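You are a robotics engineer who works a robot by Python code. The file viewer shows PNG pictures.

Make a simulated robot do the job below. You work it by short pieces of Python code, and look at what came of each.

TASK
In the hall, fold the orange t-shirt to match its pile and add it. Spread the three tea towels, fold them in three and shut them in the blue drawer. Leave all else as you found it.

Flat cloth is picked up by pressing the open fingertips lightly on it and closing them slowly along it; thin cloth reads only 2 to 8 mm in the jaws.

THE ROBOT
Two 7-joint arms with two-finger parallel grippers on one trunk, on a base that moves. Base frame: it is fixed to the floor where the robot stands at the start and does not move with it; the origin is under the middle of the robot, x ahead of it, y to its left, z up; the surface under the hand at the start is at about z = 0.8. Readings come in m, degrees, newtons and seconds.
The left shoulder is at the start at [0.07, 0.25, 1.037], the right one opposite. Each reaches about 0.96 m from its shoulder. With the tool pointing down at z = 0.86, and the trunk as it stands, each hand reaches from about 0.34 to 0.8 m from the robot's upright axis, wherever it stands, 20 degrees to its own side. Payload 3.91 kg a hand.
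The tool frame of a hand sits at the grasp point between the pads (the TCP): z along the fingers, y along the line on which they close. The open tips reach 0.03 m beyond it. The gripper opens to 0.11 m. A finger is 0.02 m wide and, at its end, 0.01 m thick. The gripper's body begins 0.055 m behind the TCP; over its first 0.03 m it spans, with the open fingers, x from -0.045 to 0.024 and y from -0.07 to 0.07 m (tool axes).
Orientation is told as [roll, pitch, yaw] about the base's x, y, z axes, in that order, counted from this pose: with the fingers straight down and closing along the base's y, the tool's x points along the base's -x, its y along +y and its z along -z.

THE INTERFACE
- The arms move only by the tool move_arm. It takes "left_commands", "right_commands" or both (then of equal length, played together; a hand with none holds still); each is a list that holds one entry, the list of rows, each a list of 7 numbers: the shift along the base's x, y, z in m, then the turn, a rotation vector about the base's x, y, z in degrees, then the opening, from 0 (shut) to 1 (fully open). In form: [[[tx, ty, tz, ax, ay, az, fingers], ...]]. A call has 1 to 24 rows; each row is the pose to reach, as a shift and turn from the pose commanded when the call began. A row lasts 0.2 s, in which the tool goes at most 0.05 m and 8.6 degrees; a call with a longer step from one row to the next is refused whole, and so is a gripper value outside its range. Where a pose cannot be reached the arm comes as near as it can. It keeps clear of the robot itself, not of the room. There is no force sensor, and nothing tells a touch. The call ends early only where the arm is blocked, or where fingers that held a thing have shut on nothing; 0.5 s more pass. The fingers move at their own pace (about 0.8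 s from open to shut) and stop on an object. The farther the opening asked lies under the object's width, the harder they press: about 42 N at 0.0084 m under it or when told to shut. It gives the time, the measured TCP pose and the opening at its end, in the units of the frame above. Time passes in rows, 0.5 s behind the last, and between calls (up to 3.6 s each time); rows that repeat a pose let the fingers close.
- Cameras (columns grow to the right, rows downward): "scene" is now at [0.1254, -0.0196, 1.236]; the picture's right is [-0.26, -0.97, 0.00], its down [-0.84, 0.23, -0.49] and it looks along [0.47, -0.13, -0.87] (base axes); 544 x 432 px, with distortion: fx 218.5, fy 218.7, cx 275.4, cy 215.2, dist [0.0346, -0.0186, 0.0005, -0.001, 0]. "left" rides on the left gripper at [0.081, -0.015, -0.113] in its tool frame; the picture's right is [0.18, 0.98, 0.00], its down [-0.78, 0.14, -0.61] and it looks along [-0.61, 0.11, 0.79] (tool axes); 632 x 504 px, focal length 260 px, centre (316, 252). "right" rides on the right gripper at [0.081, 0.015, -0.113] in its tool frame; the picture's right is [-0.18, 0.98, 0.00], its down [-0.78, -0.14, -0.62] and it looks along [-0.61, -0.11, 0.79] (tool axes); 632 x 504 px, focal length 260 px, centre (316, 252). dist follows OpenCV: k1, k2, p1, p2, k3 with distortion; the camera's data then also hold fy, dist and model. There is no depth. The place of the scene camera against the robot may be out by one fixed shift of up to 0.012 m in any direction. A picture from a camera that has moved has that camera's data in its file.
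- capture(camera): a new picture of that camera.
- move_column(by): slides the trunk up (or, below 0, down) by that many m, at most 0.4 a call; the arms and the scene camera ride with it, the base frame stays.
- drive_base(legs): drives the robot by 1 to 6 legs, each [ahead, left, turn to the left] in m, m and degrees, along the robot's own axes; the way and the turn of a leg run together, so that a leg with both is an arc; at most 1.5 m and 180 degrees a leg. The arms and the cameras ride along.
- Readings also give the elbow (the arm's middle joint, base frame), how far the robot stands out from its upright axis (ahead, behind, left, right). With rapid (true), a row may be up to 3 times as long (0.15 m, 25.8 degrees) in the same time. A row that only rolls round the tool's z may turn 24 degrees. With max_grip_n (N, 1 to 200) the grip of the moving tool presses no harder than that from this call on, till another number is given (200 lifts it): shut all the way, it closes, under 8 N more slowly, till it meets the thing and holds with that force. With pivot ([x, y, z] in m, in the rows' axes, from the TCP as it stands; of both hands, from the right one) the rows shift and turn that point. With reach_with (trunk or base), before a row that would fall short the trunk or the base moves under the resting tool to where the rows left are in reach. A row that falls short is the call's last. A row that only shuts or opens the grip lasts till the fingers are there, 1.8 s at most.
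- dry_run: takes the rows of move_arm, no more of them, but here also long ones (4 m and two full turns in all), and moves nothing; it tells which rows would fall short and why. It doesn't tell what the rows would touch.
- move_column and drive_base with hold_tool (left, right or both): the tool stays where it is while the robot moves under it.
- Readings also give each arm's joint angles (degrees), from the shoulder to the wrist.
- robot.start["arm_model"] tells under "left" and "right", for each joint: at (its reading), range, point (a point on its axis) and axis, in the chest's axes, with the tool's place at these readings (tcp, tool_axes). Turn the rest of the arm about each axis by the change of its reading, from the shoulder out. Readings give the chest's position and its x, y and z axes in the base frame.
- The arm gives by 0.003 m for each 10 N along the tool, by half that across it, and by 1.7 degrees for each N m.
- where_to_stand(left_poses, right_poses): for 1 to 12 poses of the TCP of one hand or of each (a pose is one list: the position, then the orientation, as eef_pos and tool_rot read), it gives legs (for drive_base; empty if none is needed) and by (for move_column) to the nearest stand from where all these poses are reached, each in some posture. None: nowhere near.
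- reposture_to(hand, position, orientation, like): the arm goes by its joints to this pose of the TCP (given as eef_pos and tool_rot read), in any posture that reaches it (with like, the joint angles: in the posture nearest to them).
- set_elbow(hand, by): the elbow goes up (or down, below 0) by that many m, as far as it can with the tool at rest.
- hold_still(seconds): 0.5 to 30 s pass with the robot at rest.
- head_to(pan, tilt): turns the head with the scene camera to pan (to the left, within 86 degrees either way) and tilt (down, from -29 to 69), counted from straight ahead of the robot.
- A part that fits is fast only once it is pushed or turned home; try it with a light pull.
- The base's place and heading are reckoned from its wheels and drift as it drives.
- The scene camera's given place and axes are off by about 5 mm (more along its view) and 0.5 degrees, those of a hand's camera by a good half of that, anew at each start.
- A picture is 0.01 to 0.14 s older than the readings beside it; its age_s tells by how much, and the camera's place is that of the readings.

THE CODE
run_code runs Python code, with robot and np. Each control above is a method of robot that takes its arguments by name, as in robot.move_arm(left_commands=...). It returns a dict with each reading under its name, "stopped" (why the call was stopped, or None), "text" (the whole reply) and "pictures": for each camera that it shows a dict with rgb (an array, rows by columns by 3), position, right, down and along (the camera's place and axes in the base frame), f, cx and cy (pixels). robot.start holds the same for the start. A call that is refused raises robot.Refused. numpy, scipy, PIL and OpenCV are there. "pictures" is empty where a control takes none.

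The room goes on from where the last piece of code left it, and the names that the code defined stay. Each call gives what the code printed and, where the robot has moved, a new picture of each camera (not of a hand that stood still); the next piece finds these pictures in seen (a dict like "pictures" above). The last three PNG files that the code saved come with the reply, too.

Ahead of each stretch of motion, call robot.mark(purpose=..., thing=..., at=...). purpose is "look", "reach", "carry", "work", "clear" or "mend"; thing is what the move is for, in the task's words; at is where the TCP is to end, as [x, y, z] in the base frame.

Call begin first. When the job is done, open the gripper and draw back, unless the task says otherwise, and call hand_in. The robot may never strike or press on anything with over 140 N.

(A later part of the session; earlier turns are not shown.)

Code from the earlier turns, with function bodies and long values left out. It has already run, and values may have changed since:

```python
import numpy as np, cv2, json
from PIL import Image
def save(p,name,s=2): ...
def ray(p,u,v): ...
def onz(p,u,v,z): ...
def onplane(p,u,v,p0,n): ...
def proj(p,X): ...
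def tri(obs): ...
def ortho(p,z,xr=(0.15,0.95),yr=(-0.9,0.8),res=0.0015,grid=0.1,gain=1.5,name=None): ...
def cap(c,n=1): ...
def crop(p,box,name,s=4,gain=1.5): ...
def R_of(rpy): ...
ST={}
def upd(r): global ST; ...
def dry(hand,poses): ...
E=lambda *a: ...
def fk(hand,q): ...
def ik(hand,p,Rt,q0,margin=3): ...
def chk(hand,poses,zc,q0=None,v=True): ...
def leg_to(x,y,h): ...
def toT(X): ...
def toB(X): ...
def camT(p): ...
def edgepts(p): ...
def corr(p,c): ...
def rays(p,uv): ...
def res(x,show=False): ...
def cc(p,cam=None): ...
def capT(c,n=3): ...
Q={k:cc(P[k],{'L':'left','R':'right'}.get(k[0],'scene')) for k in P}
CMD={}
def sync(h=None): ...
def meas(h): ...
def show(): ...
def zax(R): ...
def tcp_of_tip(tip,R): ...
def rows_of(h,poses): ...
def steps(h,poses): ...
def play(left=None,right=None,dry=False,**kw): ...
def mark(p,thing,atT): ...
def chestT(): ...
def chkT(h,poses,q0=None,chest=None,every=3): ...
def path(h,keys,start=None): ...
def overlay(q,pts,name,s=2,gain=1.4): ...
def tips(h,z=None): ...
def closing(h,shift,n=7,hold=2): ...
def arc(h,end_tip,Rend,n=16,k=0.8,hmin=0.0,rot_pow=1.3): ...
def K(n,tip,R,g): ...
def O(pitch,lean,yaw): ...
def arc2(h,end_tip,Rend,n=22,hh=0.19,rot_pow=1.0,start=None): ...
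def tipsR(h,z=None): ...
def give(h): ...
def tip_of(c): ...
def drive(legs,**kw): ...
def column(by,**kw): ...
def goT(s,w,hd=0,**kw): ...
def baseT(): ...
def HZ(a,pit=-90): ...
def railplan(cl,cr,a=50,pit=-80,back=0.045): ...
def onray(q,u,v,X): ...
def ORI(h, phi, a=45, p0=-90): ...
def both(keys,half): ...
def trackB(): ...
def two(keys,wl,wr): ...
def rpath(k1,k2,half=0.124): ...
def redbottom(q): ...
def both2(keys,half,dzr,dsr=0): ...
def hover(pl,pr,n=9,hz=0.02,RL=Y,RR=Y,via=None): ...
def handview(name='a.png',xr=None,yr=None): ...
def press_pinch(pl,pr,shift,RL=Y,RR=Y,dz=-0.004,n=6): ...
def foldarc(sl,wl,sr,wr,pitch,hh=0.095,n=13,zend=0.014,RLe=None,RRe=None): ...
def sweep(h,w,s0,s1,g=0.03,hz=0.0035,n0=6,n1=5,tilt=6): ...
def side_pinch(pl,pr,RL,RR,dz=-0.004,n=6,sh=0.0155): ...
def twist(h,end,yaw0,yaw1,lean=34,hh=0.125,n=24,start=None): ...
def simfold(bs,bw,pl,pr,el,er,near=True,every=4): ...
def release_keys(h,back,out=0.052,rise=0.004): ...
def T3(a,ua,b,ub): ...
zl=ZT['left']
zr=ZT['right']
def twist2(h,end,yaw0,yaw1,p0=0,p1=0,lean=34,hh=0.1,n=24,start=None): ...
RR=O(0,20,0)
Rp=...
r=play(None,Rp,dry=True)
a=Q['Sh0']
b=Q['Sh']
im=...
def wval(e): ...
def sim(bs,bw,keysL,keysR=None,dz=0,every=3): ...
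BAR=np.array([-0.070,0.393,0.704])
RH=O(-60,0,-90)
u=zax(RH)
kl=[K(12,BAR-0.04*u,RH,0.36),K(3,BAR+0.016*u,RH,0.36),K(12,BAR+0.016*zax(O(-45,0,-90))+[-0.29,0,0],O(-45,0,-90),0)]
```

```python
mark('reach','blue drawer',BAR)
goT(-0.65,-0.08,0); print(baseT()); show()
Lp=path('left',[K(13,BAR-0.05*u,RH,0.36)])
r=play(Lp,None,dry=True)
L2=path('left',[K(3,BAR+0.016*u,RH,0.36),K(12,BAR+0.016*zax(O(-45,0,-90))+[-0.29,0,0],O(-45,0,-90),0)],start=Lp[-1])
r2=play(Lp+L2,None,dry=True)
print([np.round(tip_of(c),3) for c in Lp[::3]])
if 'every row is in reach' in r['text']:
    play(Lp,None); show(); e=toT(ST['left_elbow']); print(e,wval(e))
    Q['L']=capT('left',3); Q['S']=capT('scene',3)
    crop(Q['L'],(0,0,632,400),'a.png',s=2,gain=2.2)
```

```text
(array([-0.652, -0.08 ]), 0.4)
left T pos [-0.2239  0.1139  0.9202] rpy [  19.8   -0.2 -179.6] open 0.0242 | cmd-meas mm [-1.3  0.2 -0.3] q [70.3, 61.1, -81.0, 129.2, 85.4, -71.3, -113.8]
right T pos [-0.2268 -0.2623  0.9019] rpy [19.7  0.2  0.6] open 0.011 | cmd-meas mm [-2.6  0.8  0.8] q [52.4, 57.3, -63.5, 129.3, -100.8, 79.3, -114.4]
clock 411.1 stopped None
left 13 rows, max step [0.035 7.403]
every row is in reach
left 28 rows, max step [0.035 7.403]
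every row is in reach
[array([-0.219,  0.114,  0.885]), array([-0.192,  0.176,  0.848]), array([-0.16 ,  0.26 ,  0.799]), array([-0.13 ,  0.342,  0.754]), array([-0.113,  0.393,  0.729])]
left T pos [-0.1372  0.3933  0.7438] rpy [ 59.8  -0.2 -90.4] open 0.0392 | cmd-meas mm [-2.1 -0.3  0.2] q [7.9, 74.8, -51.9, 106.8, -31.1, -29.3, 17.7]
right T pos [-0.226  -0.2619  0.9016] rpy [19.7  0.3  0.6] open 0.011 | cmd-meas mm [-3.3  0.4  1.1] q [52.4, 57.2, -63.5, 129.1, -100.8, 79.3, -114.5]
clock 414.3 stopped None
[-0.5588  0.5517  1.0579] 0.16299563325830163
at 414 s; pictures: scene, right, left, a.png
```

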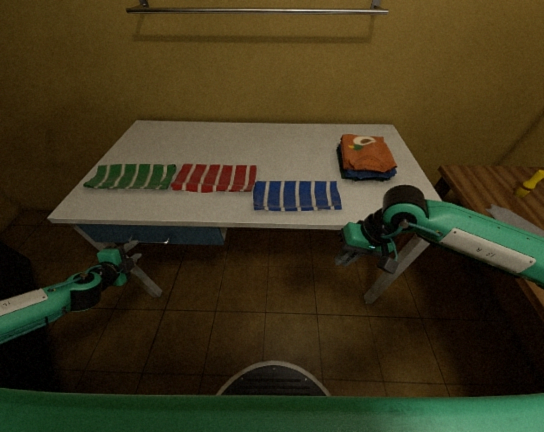

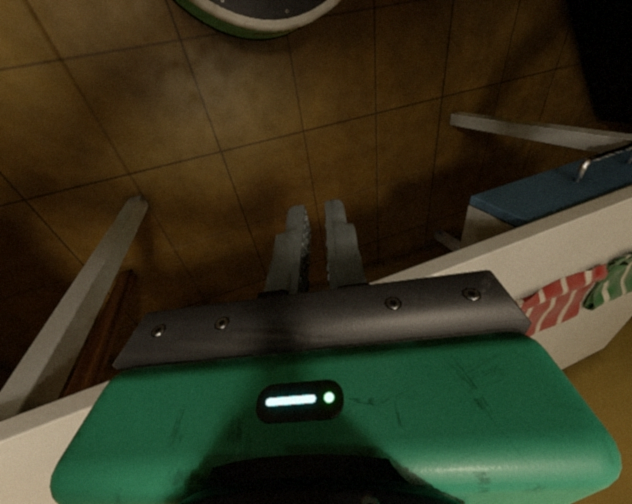

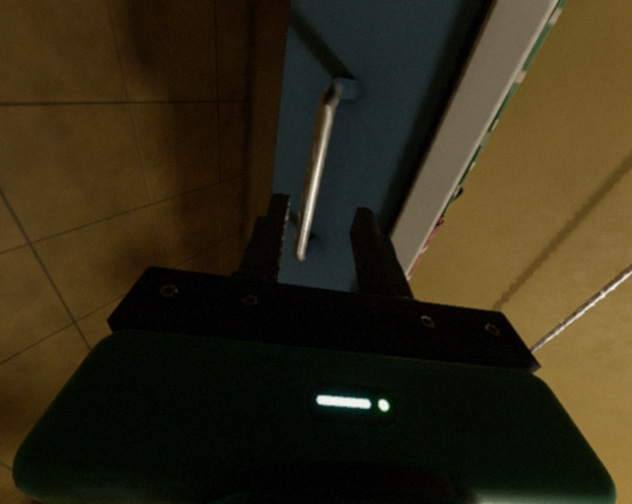

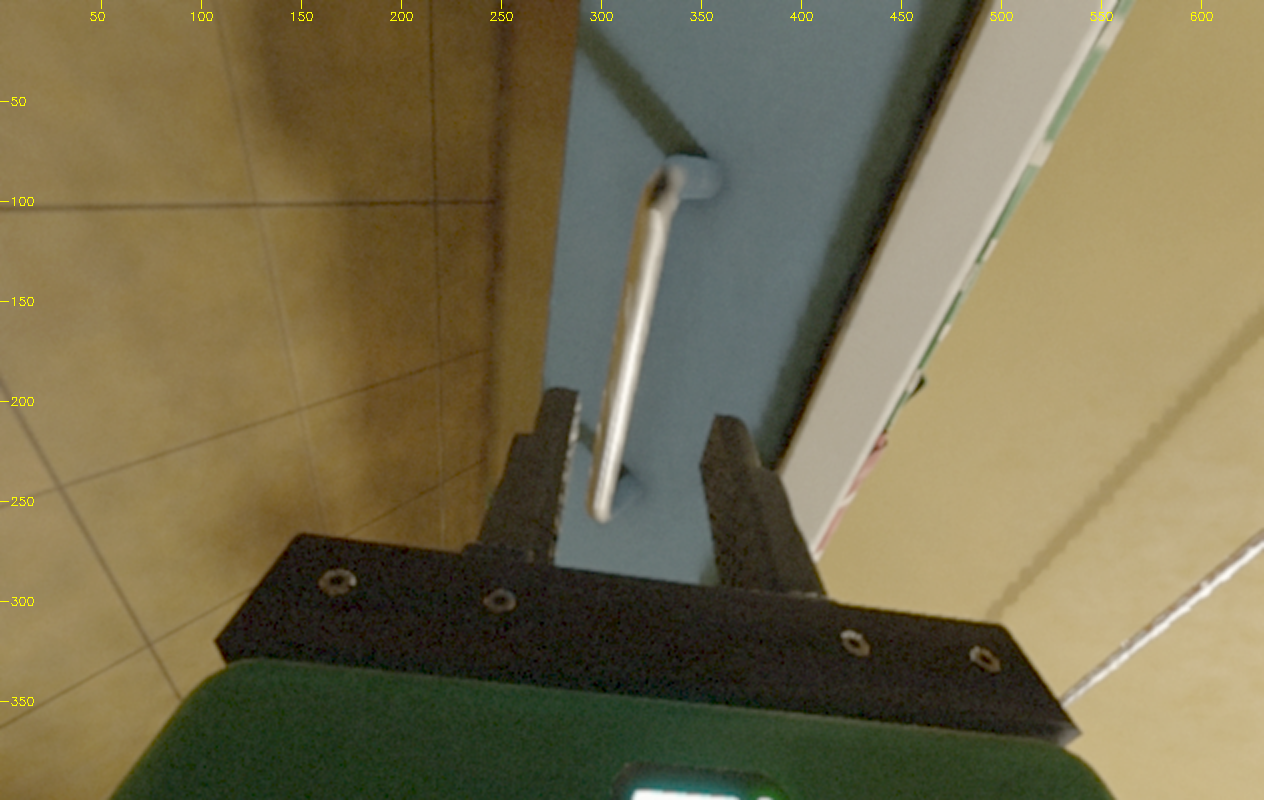

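```python
for X in ([-0.0695,0.3255,0.704],[-0.0685,0.4615,0.704],[-0.035,0.3255,0.704],[-0.034,0.4615,0.704]):
    print(X,proj(Q['L'],np.array(X)).round(1))
print(Q['L']['position'])
for nm,obs in [('bar right corner',[(Q['L'],300,254),(Q['Rh'],255,126)]),('bar left corner',[(Q['L'],331,94),(Q['Rh'],398,102)]),('root right',[(Q['L'],313,245),(Q['Rh'],257,166)])]:
    X,e=tri(obs); print(nm,X.round(4),np.round(e,4))
# bar as a line along w: solve s,z,w0 with length 0.136
from scipy.optimize import least_squares
def res(p): return np.r_[proj(Q['L'],np.array([p[0],p[1]-0.068,p[2]]))-[300,254],proj(Q['L'],np.array([p[0]+0.001,p[1]+0.068,p[2]]))-[331,94]]
s_=least_squares(res,BAR); print(s_.x.round(4),s_.fun.round(1))
```

```text
[-0.0695, 0.3255, 0.704] [300.9 249.2]
[-0.0685, 0.4615, 0.704] [334.   83.2]
[-0.035, 0.3255, 0.704] [318.4 234.1]
[-0.034, 0.4615, 0.704] [354.7  83.6]
[-0.2456  0.4785  0.789 ]
bar right corner [-0.0751  0.3287  0.7074] [0.003 0.003]
bar left corner [-0.0707  0.4585  0.7056] [0.003 0.003]
root right [-0.0382  0.3168  0.703 ] [0.004 0.004]
[-0.0694  0.3873  0.7035] [-0.4 -0.1  0.3  0.1]
at 414 s; pictures: none, as the robot has not moved
```

```python
BAR=np.array([-0.0705,0.389,0.7037])
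Lp=path('left',[K(5,BAR+0.016*u,RH,0.36)]); Lp+=[(Lp[-1][0],RH,0.0)]
mark('reach','blue drawer',Lp[-1][0])
play(Lp,None); show()
if 0.004<ST['left_opening']<0.016:
    R2=O(-50,0,-90); B2=BAR+[-0.22,0.002,0]
    Lp=path('left',[K(12,B2+0.016*zax(R2),R2,0)])
    mark('work','blue drawer',Lp[-1][0])
    play(Lp,None); show(); e=toT(ST['left_elbow']); print(e,wval(e))
    Q['L']=capT('left',3); Q['S']=capT('scene',5)
    crop(Q['S'],(0,150,300,380),'a.png',s=4,gain=2.2)
```

```text
left T pos [-0.083   0.3895  0.707 ] rpy [ 59.5  -0.1 -90.6] open 0.0118 | cmd-meas mm [ 0.3 -0.5  3.7] q [15.5, 65.8, -54.4, 95.8, -25.9, -24.7, 9.2]
right T pos [-0.226  -0.2614  0.9018] rpy [19.6  0.3  0.6] open 0.011 | cmd-meas mm [-3.3 -0.1  0.9] q [52.4, 57.3, -63.5, 129.2, -100.8, 79.4, -114.5]
clock 416.2 stopped None
left T pos [-0.2975  0.3937  0.7112] rpy [ 50.3   0.2 -90.1] open 0.0118 | cmd-meas mm [-3.7 -2.7  1.5] q [-11.7, 85.9, -54.4, 118.3, -44.7, -39.5, 34.2]
right T pos [-0.2257 -0.2609  0.9016] rpy [19.6  0.3  0.6] open 0.011 | cmd-meas mm [-3.6 -0.7  1.1] q [52.4, 57.3, -63.5, 129.1, -100.8, 79.3, -114.6]
clock 418.8 stopped None
[-0.5849  0.5681  1.1291] 0.13319309172181118
at 419 s; pictures: scene, left, a.png
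```

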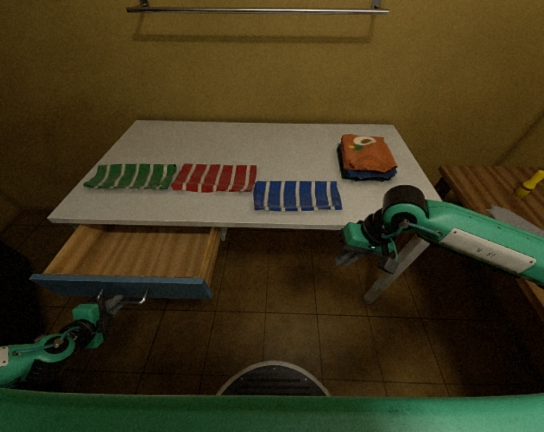

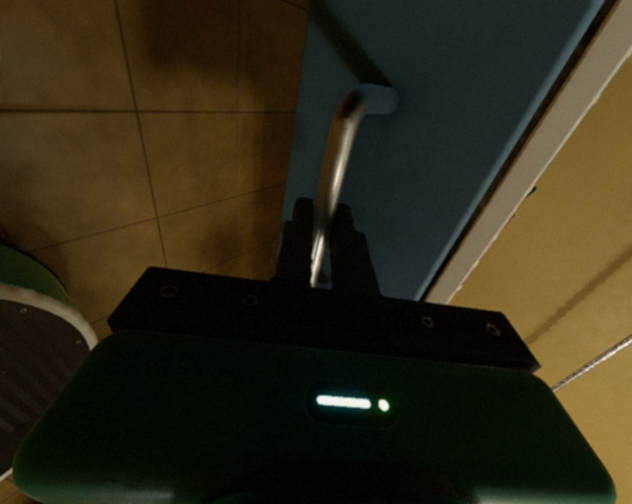

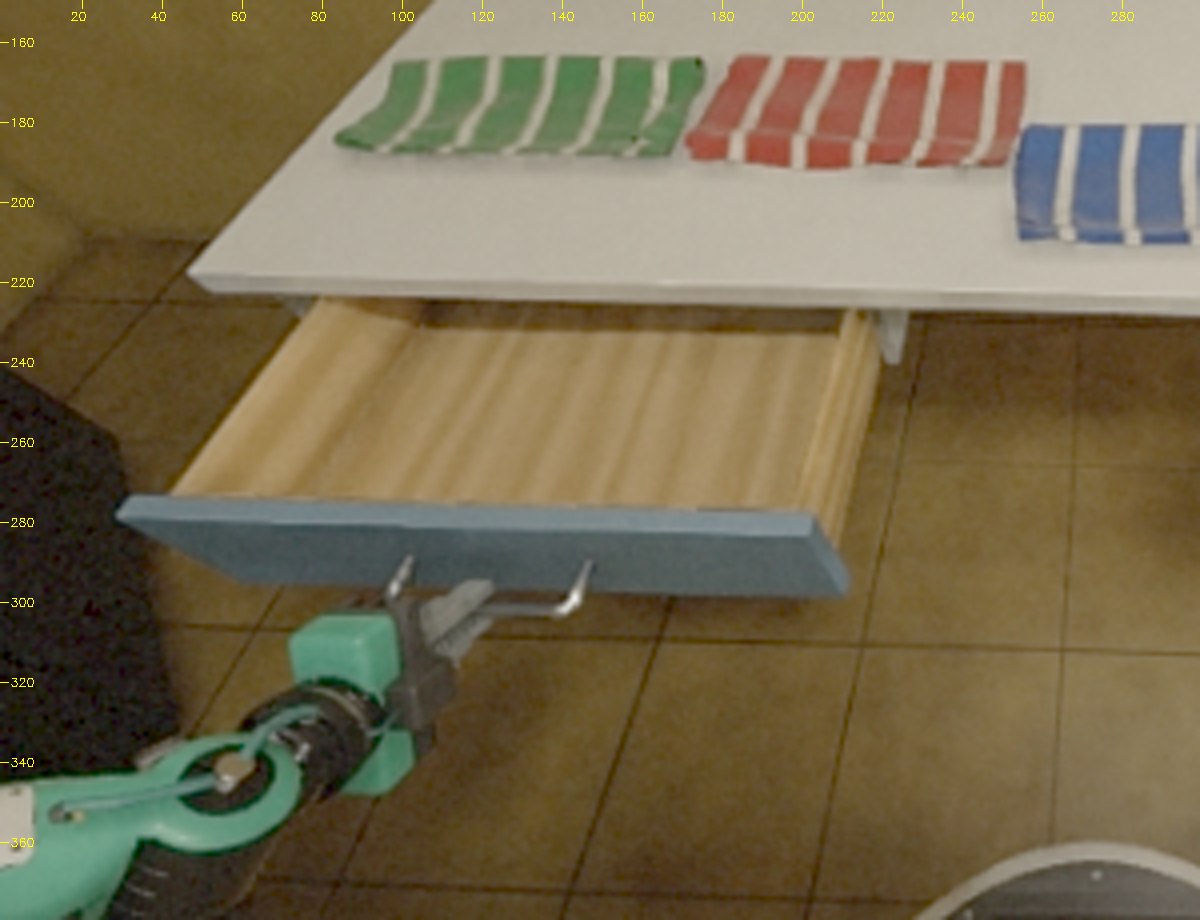

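```python
R2=O(-48,0,-90); B2=BAR+[-0.28,0.004,-0.001]
Lp=path('left',[K(5,B2+0.016*zax(R2),R2,0)])
r=play(Lp,None,dry=True)
if 'every row is in reach' in r['text']:
    mark('work','blue drawer',Lp[-1][0])
    play(Lp,None); show(); e=toT(ST['left_elbow']); print(e,wval(e))
    Q['S']=capT('scene',5)
    crop(Q['S'],(0,150,300,400),'a.png',s=4,gain=2.2)
    ortho(Q['S'],0.806,xr=(-0.07,0.30),yr=(-0.4,0.72),res=0.0008,grid=0.05,name='b.png')
```

```text
left 5 rows, max step [0.016 0.4  ]
every row is in reach
left T pos [-0.3565  0.3952  0.7124] rpy [ 48.3   0.3 -90. ] open 0.0118 | cmd-meas mm [-4.4 -2.2 -0.3] q [-17.0, 89.8, -58.5, 121.5, -52.2, -45.1, 41.7]
right T pos [-0.226  -0.261   0.9017] rpy [19.6  0.3  0.6] open 0.011 | cmd-meas mm [-3.4 -0.5  1. ] q [52.4, 57.2, -63.5, 129.1, -100.8, 79.3, -114.5]
clock 420.2 stopped None
[-0.5824  0.5697  1.1551] 0.13372067549590747
at 420 s; pictures: scene, left, a.png, b.png
```

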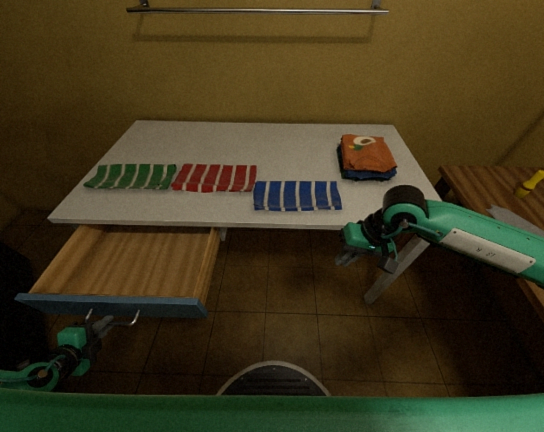

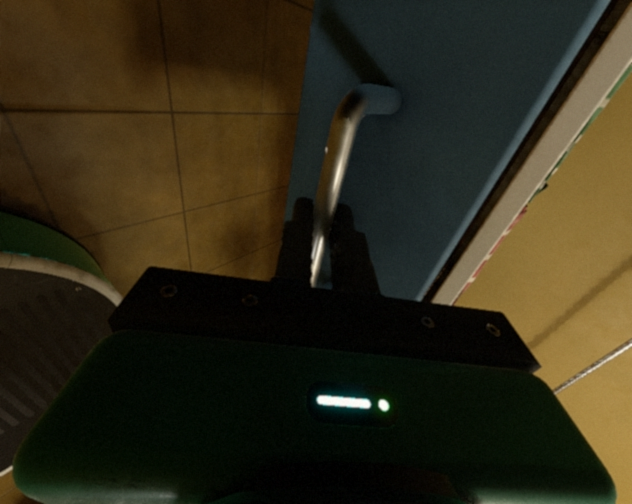

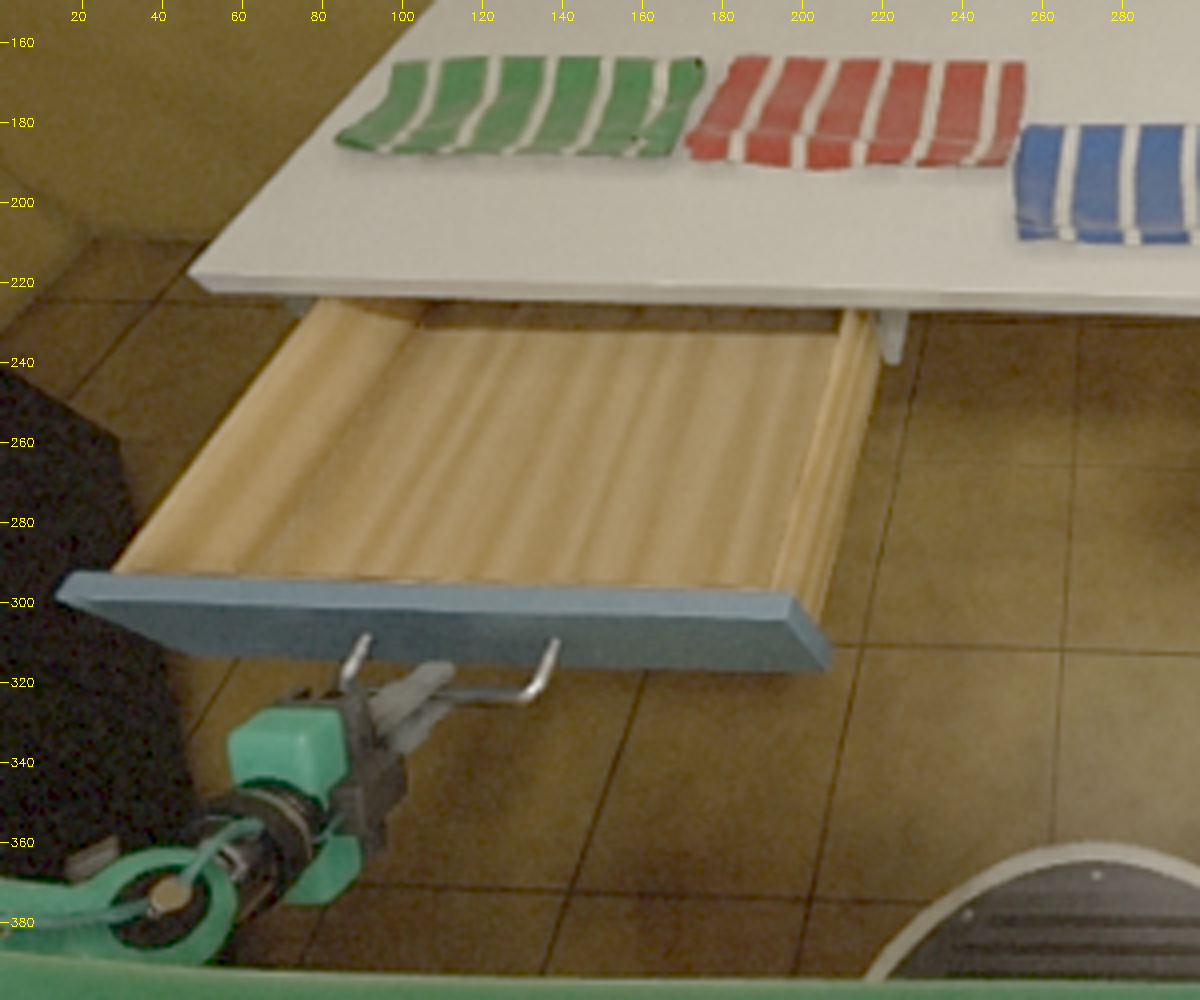

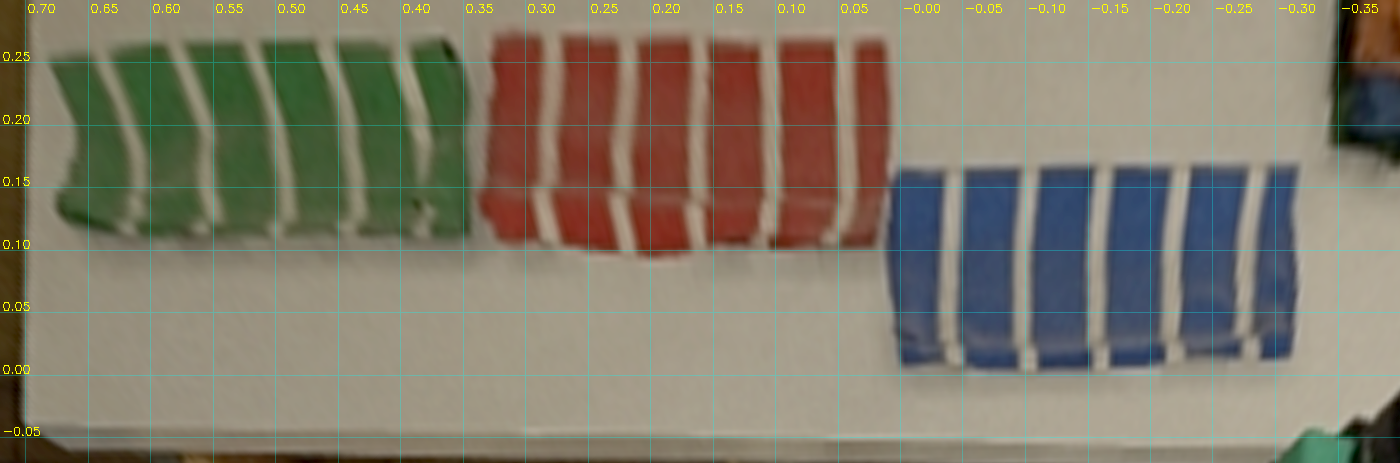

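```python
S=Q['S']; Q['Sdr']=S
def on_ax(q,u_,v_,ax,val):
    o,d=ray(q,u_,v_); return o+d*(val-o[ax])/d[ax]
sf=-0.034-0.276
for nm,uv in [('top front left',(14,298.5)),('top front right',(197,304)),('bottom right',(207,317)),('bottom left',(46,313.5))]:
    print(nm,on_ax(S,*uv,0,sf).round(4))
for nm,uv in [('inner top left',(18,292.7)),('inner top right',(196.5,298))]:
    print(nm,on_ax(S,*uv,2,0.766).round(4))
for z in (0.74,0.75,0.76):
    print(z,'left wall top',on_ax(S,29,292,2,z).round(3),on_ax(S,80,224.5,2,z).round(3),'right wall',on_ax(S,193,296,2,z).round(3),on_ax(S,210,228,2,z).round(3))
for z in (0.64,0.65,0.66):
    print(z,'junction',on_ax(S,104,231,2,z).round(3),on_ax(S,57,290,2,z).round(3))
```

```text
top front left [-0.31    0.6097  0.7994]
top front right [-0.31    0.133   0.7731]
bottom right [-0.31    0.1333  0.6553]
bottom left [-0.31    0.6191  0.6762]
inner top left [-0.2818  0.6497  0.766 ]
inner top right [-0.2914  0.141   0.766 ]
0.74 left wall top [-0.269  0.648  0.74 ] [-0.016  0.644  0.74 ] right wall [-0.276  0.162  0.74 ] [-0.027  0.165  0.74 ]
0.75 left wall top [-0.273  0.637  0.75 ] [-0.023  0.633  0.75 ] right wall [-0.28   0.158  0.75 ] [-0.034  0.161  0.75 ]
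0.76 left wall top [-0.277  0.626  0.76 ] [-0.031  0.622  0.76 ] right wall [-0.284  0.154  0.76 ] [-0.042  0.157  0.76 ]
0.64 junction [0.028 0.638 0.64 ] [-0.223  0.669  0.64 ]
0.65 junction [0.021 0.629 0.65 ] [-0.226  0.659  0.65 ]
0.66 junction [0.014 0.619 0.66 ] [-0.23   0.649  0.66 ]
at 420 s; pictures: none, as the robot has not moved
```

```python
RP=O(-4,0,-90); GP=0.044/0.11
u2=zax(R2); t=tip_of(CMD['left'])
Lp=[(CMD['left'][0]+[0.003,0,0],R2,0.33)]
Lp+=path('left',[K(3,t-0.045*u2,R2,0.33),K(4,(-0.36,0.36,0.82),O(-35,0,-90),GP),K(6,(-0.19,0.17,0.885),O(-15,0,-90),GP),K(10,(0.022,-0.057,zl+0.03),RP,GP)],start=Lp[0])
Rp=[tuple(CMD['right'])]*8+path('right',[K(16,(0.032,-0.247,zr+0.03),RP,GP)])
r=play(Lp,Rp,dry=True)
chkT('left',Lp,every=4)
if 'every row is in reach' in r['text']:
    mark('clear','blue drawer',Lp[7][0])
    play(Lp[:8],None)
    mark('reach','blue tea towel',Lp[-1][0])
    play(Lp[8:],Rp[8:]); show(); handview()
```

```text
left 24 rows, max step [0.055 3.333]
right 24 rows, max step [0.022 5.725]
left hand would fall short: row 9, 10, 11, 12, 13, 14, 15, 16, 17 (row 9: joint 4 at its end (1 is at the shoulder); short by 0.03 m and 3.0 degrees; another posture of the arm reaches the last pose; with reach_with the robot looks for a place from which the rows are in reach)
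left 0 [-0.36  0.39  0.71] err 0.0 0.0 [-17.  90. -58. 122. -51. -44.  41.] elb [-0.58  0.57  1.15]
left 4 [-0.39  0.39  0.76] err 0.0 0.0 [-19. 100. -62. 131. -51. -49.  45.] elb [-0.56  0.57  1.22]
left 7 [-0.38  0.36  0.84] err 12.2 3.4 [-11. 114. -59. 141. -32. -35.  39.] elb [-0.55  0.55  1.32]
left 8 [-0.36  0.34  0.86] err 21.9 6.2 [ -9. 115. -53. 141. -15. -27.  27.] elb [-0.55  0.54  1.33]
left 9 [-0.34  0.31  0.88] err 27.3 7.9 [-27. 124. -30. 141.   2. -24.  28.] elb [-0.48  0.51  1.36]
left 10 [-0.3   0.28  0.89] err 23.6 6.9 [-39. 144. -14. 141.   5. -23.  47.] elb [-0.37  0.41  1.41]
left 11 [-0.26  0.24  0.9 ] err 10.3 3.0 [-41. 144.   1. 141.  37. -30.  25.] elb [-0.36  0.41  1.41]
left 12 [-0.23  0.2   0.91] err 0.0 0.0 [-44. 144.  13. 138.  53. -36.  15.] elb [-0.35  0.41  1.4 ]
left 16 [-0.12  0.09  0.9 ] err 21.0 5.5 [-63. 144.  43. 118.  83. -46. -10.] elb [-0.29  0.4   1.31]
left 17 [-0.09  0.06  0.9 ] err 44.1 10.6 [-63. 144.  43. 116.  85. -41. -14.] elb [-0.29  0.4   1.31]
left 18 [-0.07  0.03  0.89] err 68.9 15.1 [-63. 144.  43. 114.  88. -37. -17.] elb [-0.29  0.4   1.31]
left 19 [-0.04  0.01  0.88] err 94.1 19.0 [-63. 144.  43. 113.  89. -33. -19.] elb [-0.29  0.4   1.31]
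left 20 [-0.02 -0.01  0.87] err 118.0 22.2 [-63. 144.  44. 111.  91. -31. -21.] elb [-0.29  0.4   1.31]
left 21 [-0.   -0.03  0.87] err 139.1 24.7 [-63. 144.  44. 111.  93. -29. -22.] elb [-0.29  0.4   1.31]
left 22 [ 0.01 -0.05  0.86] err 155.9 26.7 [-63. 144.  44. 110.  94. -27. -23.] elb [-0.29  0.4   1.31]
left 23 [ 0.02 -0.06  0.86] err 167.1 28.0 [-63. 144.  44. 110.  95. -27. -24.] elb [-0.29  0.4   1.31]
at 420 s; pictures: scene
```

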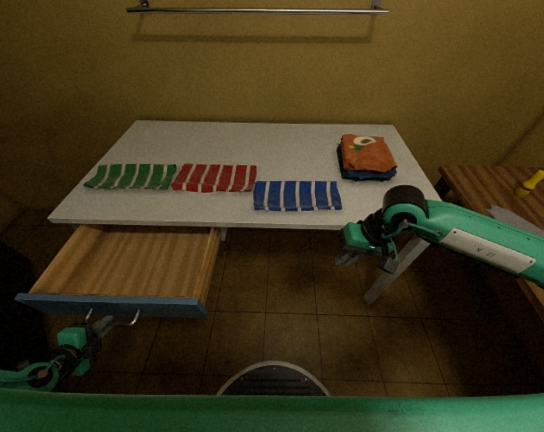

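```python
Lp=[(CMD['left'][0]+[0.003,0,0],R2,0.33)]
Lp+=path('left',[K(3,t-0.04*u2,O(-42,0,-90),0.33),K(4,(-0.35,0.39,0.80),O(-14,0,-90),GP),K(4,(-0.24,0.34,0.84),O(-4,0,-90),GP),K(6,(-0.09,0.13,0.87),RP,GP),K(7,(0.022,-0.057,zl+0.03),RP,GP)],start=Lp[0])
Rp=[tuple(CMD['right'])]*8+path('right',[K(17,(0.032,-0.247,zr+0.03),RP,GP)])
r=play(Lp,Rp,dry=True)
chkT('left',Lp,every=3)
print([np.round(tip_of(c),3) for c in Lp[:12]])
```

```text
left 25 rows, max step [0.048 7.   ]
right 25 rows, max step [0.02  5.388]
left hand would fall short: row 18, 19, 20, 21, 22, 23, 24 (row 18: joint 1, 2 at its end (1 is at the shoulder); short by 0.029 m and 0.0 degrees; another posture of the arm reaches the last pose; with reach_with the robot looks for a place from which the rows are in reach)
left 0 [-0.36  0.39  0.71] err 0.0 0.0 [-17.  90. -58. 122. -51. -44.  41.] elb [-0.58  0.57  1.15]
left 3 [-0.39  0.39  0.74] err 0.0 0.0 [-18.  97. -60. 128. -47. -44.  41.] elb [-0.57  0.57  1.2 ]
left 6 [-0.37  0.39  0.81] err 0.0 0.0 [-30. 120. -40. 136.  -9. -28.  30.] elb [-0.48  0.53  1.33]
left 9 [-0.31  0.37  0.85] err 0.0 0.0 [-40. 144. -25. 132.  12. -11.  36.] elb [-0.37  0.42  1.41]
left 12 [-0.22  0.32  0.88] err 0.0 0.0 [-42. 142.  -3. 123.  98. -23. -39.] elb [-0.36  0.42  1.4 ]
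left 15 [-0.14  0.2   0.9 ] err 0.0 0.0 [-54. 144.  25. 115. 100. -41. -31.] elb [-0.31  0.4   1.35]
left 17 [-0.09  0.13  0.9 ] err 13.0 3.6 [-63. 144.  41. 110.  98. -48. -27.] elb [-0.29  0.4   1.31]
left 18 [-0.07  0.1   0.9 ] err 32.9 8.5 [-63. 144.  42. 109.  98. -44. -27.] elb [-0.29  0.4   1.31]
left 19 [-0.05  0.07  0.89] err 56.7 13.6 [-63. 144.  43. 109.  98. -40. -27.] elb [-0.29  0.4   1.31]
left 20 [-0.03  0.03  0.88] err 83.2 18.1 [-63. 144.  43. 109.  97. -36. -26.] elb [-0.29  0.4   1.31]
left 21 [-0.01  0.    0.88] err 110.1 21.9 [-63. 144.  43. 109.  96. -32. -26.] elb [-0.29  0.4   1.31]
left 22 [ 0.   -0.02  0.87] err 134.9 24.8 [-63. 144.  44. 110.  96. -30. -25.] elb [-0.29  0.4   1.31]
left 23 [ 0.01 -0.04  0.86] err 154.7 26.9 [-63. 144.  44. 110.  95. -28. -24.] elb [-0.29  0.4   1.31]
left 24 [ 0.02 -0.06  0.86] err 167.1 28.0 [-63. 144.  44. 110.  95. -27. -24.] elb [-0.29  0.4   1.31]
[array([-0.336,  0.393,  0.692]), array([-0.346,  0.393,  0.698]), array([-0.361,  0.393,  0.707]), array([-0.368,  0.393,  0.719]), array([-0.369,  0.393,  0.735]), array([-0.365,  0.392,  0.758]), array([-0.358,  0.391,  0.782]), array([-0.35,  0.39,  0.8 ]), array([-0.331,  0.385,  0.813]), array([-0.302,  0.373,  0.823]), array([-0.27 ,  0.358,  0.832]), array([-0.24,  0.34,  0.84])]
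at 420 s; pictures: scene
```

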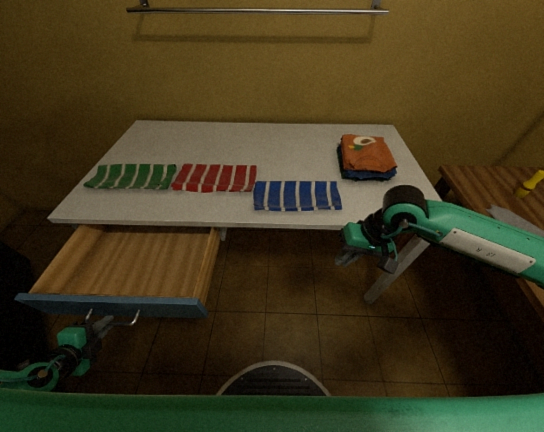

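```python
L0=[(CMD['left'][0]+[0.003,0,0],R2,0.33)]
for nm,keys in {
 'A':[K(3,t-0.04*u2,O(-42,0,-90),0.33),K(5,(-0.372,0.25,0.74),O(-18,0,-90),GP),K(5,(-0.33,0.09,0.79),RP,GP),K(6,(-0.15,-0.02,0.86),RP,GP),K(6,(0.022,-0.057,zl+0.03),RP,GP)],
 'B':[K(3,t-0.04*u2,O(-42,0,-90),0.33),K(4,(-0.372,0.30,0.76),O(-18,0,-90),GP),K(4,(-0.32,0.19,0.82),RP,GP),K(6,(-0.15,0.03,0.865),RP,GP),K(6,(0.022,-0.057,zl+0.03),RP,GP)]}.items():
    Lp=L0+path('left',keys,start=L0[0]); print(nm)
    r=play(Lp,None,dry=True); chkT('left',Lp,every=3)
```

```text
A
left 26 rows, max step [0.041 4.8  ]
left hand would fall short: row 9, 10, 11, 12 (row 9: joint 4 at its end (1 is at the shoulder); short by 0.022 m and 2.0 degrees; another posture of the arm reaches the last pose; with reach_with the robot looks for a place from which the rows are in reach)
left 0 [-0.36  0.39  0.71] err 0.0 0.0 [-17.  90. -58. 122. -51. -44.  41.] elb [-0.58  0.57  1.15]
left 3 [-0.39  0.39  0.74] err 0.0 0.0 [-18.  97. -60. 128. -47. -44.  41.] elb [-0.57  0.57  1.2 ]
left 6 [-0.39  0.32  0.76] err 0.0 0.0 [-18.  94. -48. 138.  -6. -46.   6.] elb [-0.57  0.57  1.18]
left 7 [-0.38  0.28  0.76] err 2.4 0.4 [-13.  87. -47. 141.   9. -54.  -8.] elb [-0.58  0.57  1.14]
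left 8 [-0.38  0.25  0.77] err 12.9 2.0 [ -3.  80. -50. 141.  22. -62. -18.] elb [-0.58  0.56  1.09]
left 9 [-0.38  0.22  0.78] err 19.1 3.4 [  5.  72. -54. 141.  30. -72. -21.] elb [-0.56  0.55  1.04]
left 10 [-0.37  0.18  0.79] err 19.4 4.1 [ 13.  64. -56. 141.  35. -84. -21.] elb [-0.53  0.52  0.99]
left 11 [-0.36  0.15  0.8 ] err 14.2 3.5 [ 19.  55. -58. 141.  38. -95. -19.] elb [-0.5   0.49  0.95]
left 12 [-0.35  0.12  0.81] err 5.7 1.5 [  23.   49.  -59.  141.   40. -102.  -17.] elb [-0.47  0.46  0.92]
left 15 [-0.29  0.04  0.85] err 0.0 0.0 [  36.   34.  -60.  133.   49. -112.  -12.] elb [-0.38  0.38  0.91]
left 18 [-0.18 -0.01  0.89] err 0.0 0.0 [  50.   24.  -61.  116.   55. -112.  -16.] elb [-0.3   0.32  0.94]
left 21 [-0.09 -0.04  0.88] err 0.0 0.0 [  56.   18.  -61.   97.   54. -107.  -26.] elb [-0.26  0.28  0.97]
left 24 [ 0.01 -0.05  0.86] err 0.0 0.0 [ 61.  11. -62.  75.  53. -99. -37.] elb [-0.24  0.23  0.99]
left 25 [ 0.02 -0.06  0.86] err 0.0 0.0 [ 62.   9. -62.  71.  53. -98. -39.] elb [-0.23  0.22  0.99]
B
left 24 rows, max step [0.042 6.   ]
left hand would fall short: row 9, 10, 11, 12, 13 (row 9: joint 4 at its end (1 is at the shoulder); short by 0.018 m and 2.0 degrees; another posture of the arm reaches the last pose; with reach_with the robot looks for a place from which the rows are in reach)
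left 0 [-0.36  0.39  0.71] err 0.0 0.0 [-17.  90. -58. 122. -51. -44.  41.] elb [-0.58  0.57  1.15]
left 3 [-0.39  0.39  0.74] err 0.0 0.0 [-18.  97. -60. 128. -47. -44.  41.] elb [-0.57  0.57  1.2 ]
left 6 [-0.38  0.33  0.78] err 0.0 0.0 [-24.  99. -41. 140.   1. -44.   6.] elb [-0.55  0.57  1.22]
left 7 [-0.38  0.3   0.79] err 9.1 1.9 [-15.  94. -40. 141.  24. -48. -13.] elb [-0.57  0.57  1.19]
left 8 [-0.37  0.27  0.8 ] err 17.6 4.2 [ -0.  88. -46. 141.  40. -58. -25.] elb [-0.57  0.57  1.14]
left 9 [-0.36  0.25  0.82] err 19.1 5.3 [ 14.  80. -50. 141.  50. -72. -28.] elb [-0.56  0.56  1.09]
left 10 [-0.34  0.22  0.84] err 14.3 4.3 [ 24.  71. -53. 141.  55. -85. -26.] elb [-0.52  0.55  1.05]
left 11 [-0.32  0.19  0.85] err 5.2 1.7 [ 30.  64. -54. 141.  58. -94. -23.] elb [-0.48  0.53  1.02]
left 12 [-0.3   0.16  0.86] err 0.0 0.0 [ 34.  58. -55. 140.  57. -99. -20.] elb [-0.45  0.5   0.99]
left 15 [-0.21  0.08  0.89] err 0.0 0.0 [  46.   38.  -57.  126.   59. -109.  -18.] elb [-0.35  0.41  0.96]
left 18 [-0.12  0.01  0.89] err 0.0 0.0 [  54.   25.  -60.  107.   57. -108.  -24.] elb [-0.28  0.33  0.97]
left 21 [-0.02 -0.04  0.87] err 0.0 0.0 [  60.   14.  -62.   83.   54. -101.  -34.] elb [-0.24  0.26  0.98]
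left 23 [ 0.02 -0.06  0.86] err 0.0 0.0 [ 62.   9. -63.  71.  53. -97. -38.] elb [-0.23  0.22  1.  ]
at 420 s; pictures: scene
```

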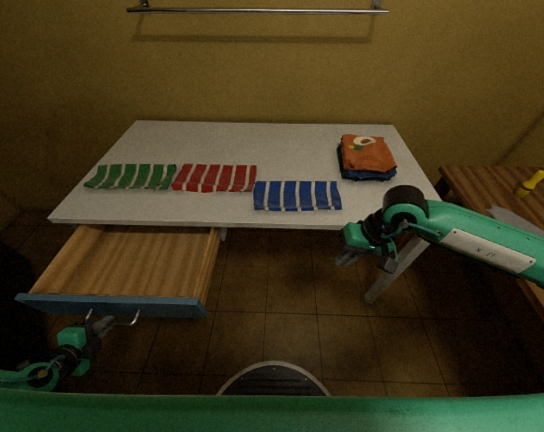

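```python
keys=[K(3,t-0.042*u2,O(-40,0,-90),0.33),K(4,(-0.374,0.31,0.726),O(-12,0,-90),0.33),K(4,(-0.368,0.17,0.722),O(-3,0,-90),0.33),K(4,(-0.315,0.055,0.765),O(0,0,-90),GP),K(6,(-0.15,-0.03,0.86),RP,GP),K(6,(0.022,-0.057,zl+0.03),RP,GP)]
Lp=L0+path('left',keys,start=L0[0])
Rp=[tuple(CMD['right'])]*10+path('right',[K(18,(0.032,-0.247,zr+0.03),RP,GP)])
r=play(Lp,Rp,dry=True); chkT('left',Lp,every=3)
print([np.round(tip_of(c),3) for c in Lp[3:18]])
```

```text
left 28 rows, max step [0.039 7.   ]
right 28 rows, max step [0.019 5.089]
every row is in reach
left 0 [-0.36  0.39  0.71] err 0.0 0.0 [-17.  90. -58. 122. -51. -44.  41.] elb [-0.58  0.57  1.15]
left 3 [-0.39  0.39  0.74] err 0.0 0.0 [-18.  98. -60. 129. -44. -43.  39.] elb [-0.57  0.57  1.21]
left 6 [-0.38  0.34  0.75] err 0.0 0.0 [-25.  96. -37. 136.  13. -42.  -5.] elb [-0.56  0.57  1.2 ]
left 9 [-0.38  0.24  0.75] err 0.0 0.0 [ -9.  71. -37. 139.  35. -75. -29.] elb [-0.6   0.55  1.03]
left 12 [-0.36  0.14  0.76] err 0.0 0.0 [  5.  48. -46. 137.  33. -99. -28.] elb [-0.55  0.46  0.9 ]
left 15 [-0.32  0.06  0.8 ] err 0.0 0.0 [  22.   33.  -54.  132.   40. -112.  -20.] elb [-0.45  0.38  0.86]
left 18 [-0.24  0.    0.85] err 0.0 0.0 [  42.   27.  -62.  123.   52. -112.  -13.] elb [-0.34  0.34  0.91]
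left 21 [-0.15 -0.03  0.89] err 0.0 0.0 [  52.   21.  -61.  110.   55. -111.  -18.] elb [-0.28  0.3   0.95]
left 24 [-0.05 -0.05  0.88] err 0.0 0.0 [  58.   15.  -62.   89.   54. -104.  -30.] elb [-0.25  0.26  0.97]
left 27 [ 0.02 -0.06  0.86] err 0.0 0.0 [ 62.   9. -62.  71.  53. -98. -39.] elb [-0.23  0.22  0.99]
[array([-0.37 ,  0.393,  0.72 ]), array([-0.372,  0.385,  0.723]), array([-0.373,  0.365,  0.725]), array([-0.373,  0.338,  0.726]), array([-0.374,  0.31 ,  0.726]), array([-0.373,  0.279,  0.725]), array([-0.372,  0.243,  0.724]), array([-0.371,  0.205,  0.723]), array([-0.368,  0.17 ,  0.722]), array([-0.361,  0.138,  0.726]), array([-0.348,  0.106,  0.737]), array([-0.332,  0.078,  0.751]), array([-0.315,  0.055,  0.765]), array([-0.294,  0.036,  0.781]), array([-0.269,  0.019,  0.801])]
at 420 s; pictures: scene
```

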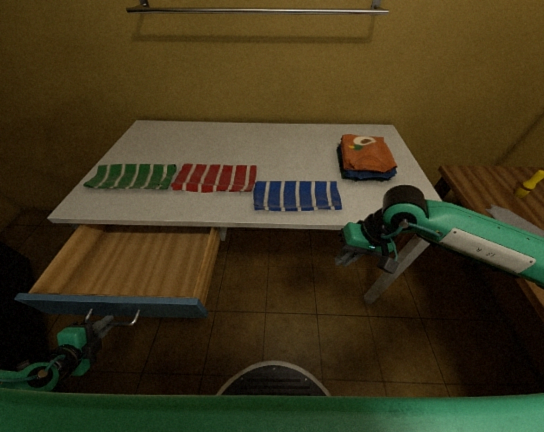

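```python
mark('clear','blue drawer',Lp[9][0])
play(Lp[:10],None)
mark('reach','blue tea towel',Lp[-1][0])
play(Lp[10:],Rp[10:]); show(); handview(); print(toT(ST['left_elbow']),toT(ST['right_elbow']))
```

```text
left T pos [ 0.0219 -0.0574  0.8583] rpy [  3.9  -0.1 -90.1] open 0.0437 | cmd-meas mm [-2.   0.4  0.1] q [69.0, 12.8, -75.1, 72.8, 64.1, -90.6, -33.8]
right T pos [ 0.0323 -0.2473  0.864 ] rpy [  3.7   0.1 -89.8] open 0.044 | cmd-meas mm [-2.3  0.3  0.4] q [63.2, 27.7, -64.4, 80.1, -118.3, 94.3, -44.7]
clock 427.3 stopped None
[-0.2154  0.2413  1.0392] [-0.2545 -0.4987  1.02  ]
at 427 s; pictures: scene, right, left, a.png
```

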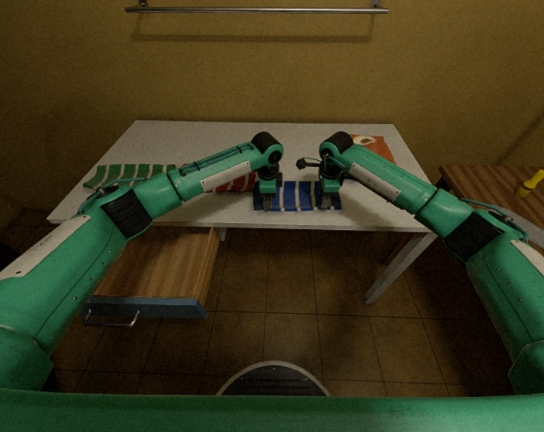

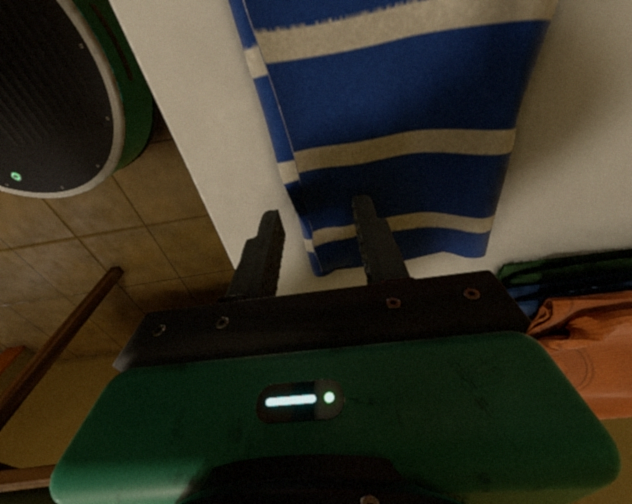

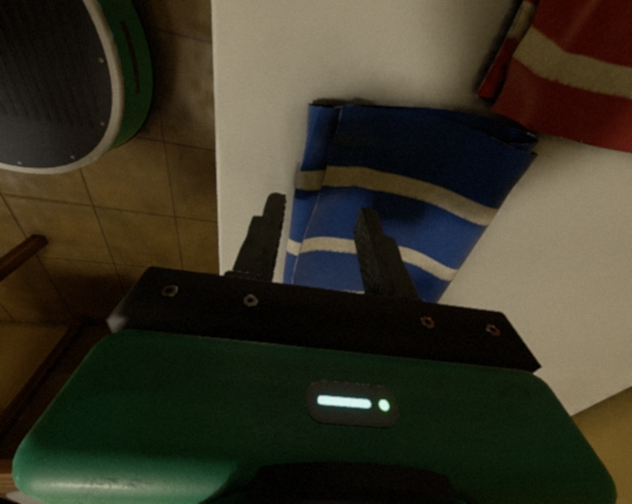

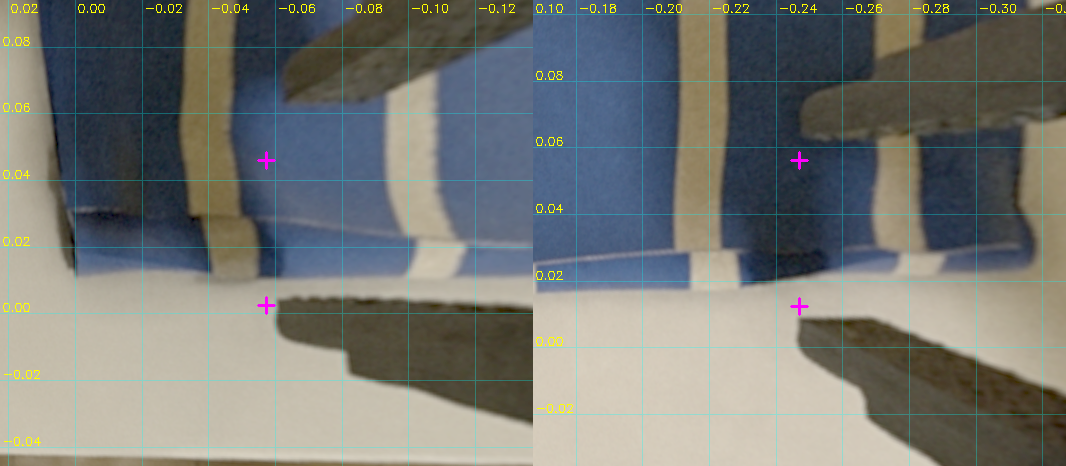

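```python
pl=(0.022,-0.057); pr=(0.031,-0.247)
mark('reach','blue tea towel',[pl[0],pl[1],0.826])
press_pinch(pl,pr,0.018,RP,RP,dz=-0.003,n=7)
Q['L']=capT('left',2); Q['R']=capT('right',2)
```

```text
give {'left': 1.6730784922052155, 'right': 3.6730784922052173}
left T pos [ 0.0383 -0.0587  0.8276] rpy [  3.9  -0.4 -90. ] open 0.0082 | cmd-meas mm [-0.4  1.7 -4. ] q [68.0, 10.6, -76.5, 66.0, 63.6, -86.5, -37.1]
right T pos [ 0.0484 -0.2465  0.8353] rpy [  3.9   0.5 -89.9] open 0.0032 | cmd-meas mm [-1.5 -0.5 -3.7] q [62.4, 25.6, -65.6, 74.1, -119.3, 90.3, -47.6]
clock 430.2 stopped None
at 430 s; pictures: scene, right, left
```

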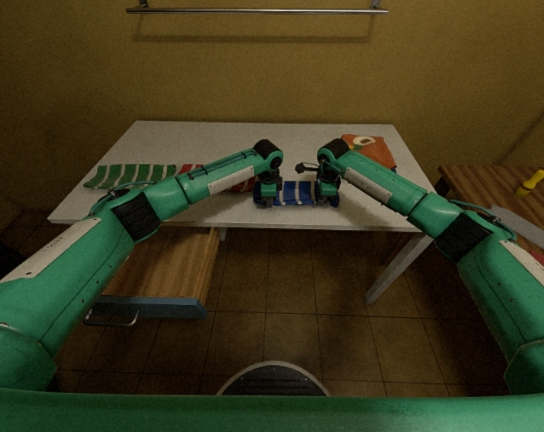

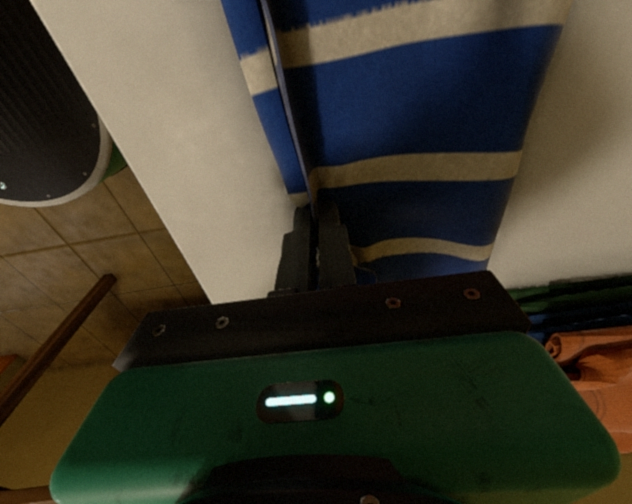

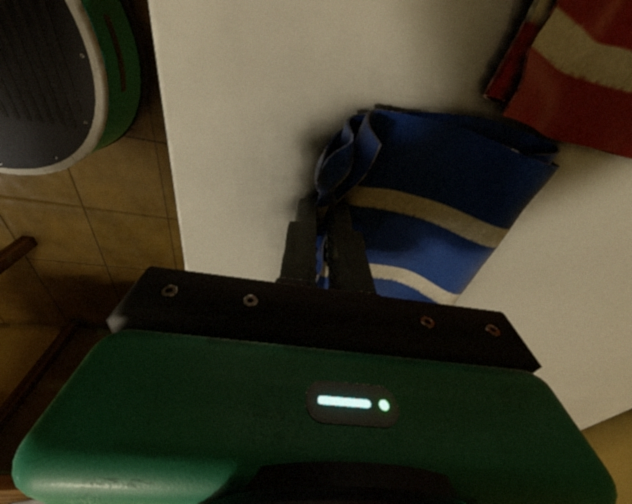

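```python
Q['R']=capT('right',5); Q['L']=capT('left',4)
crop(Q['R'],(200,0,420,290),'a.png',s=4,gain=2.6)
crop(Q['L'],(260,80,440,310),'b.png',s=5,gain=2.6)
crop(capT('scene',5),(240,160,355,225),'c.png',s=9,gain=2.2)
```

```text
at 430 s; pictures: a.png, b.png, c.png
```

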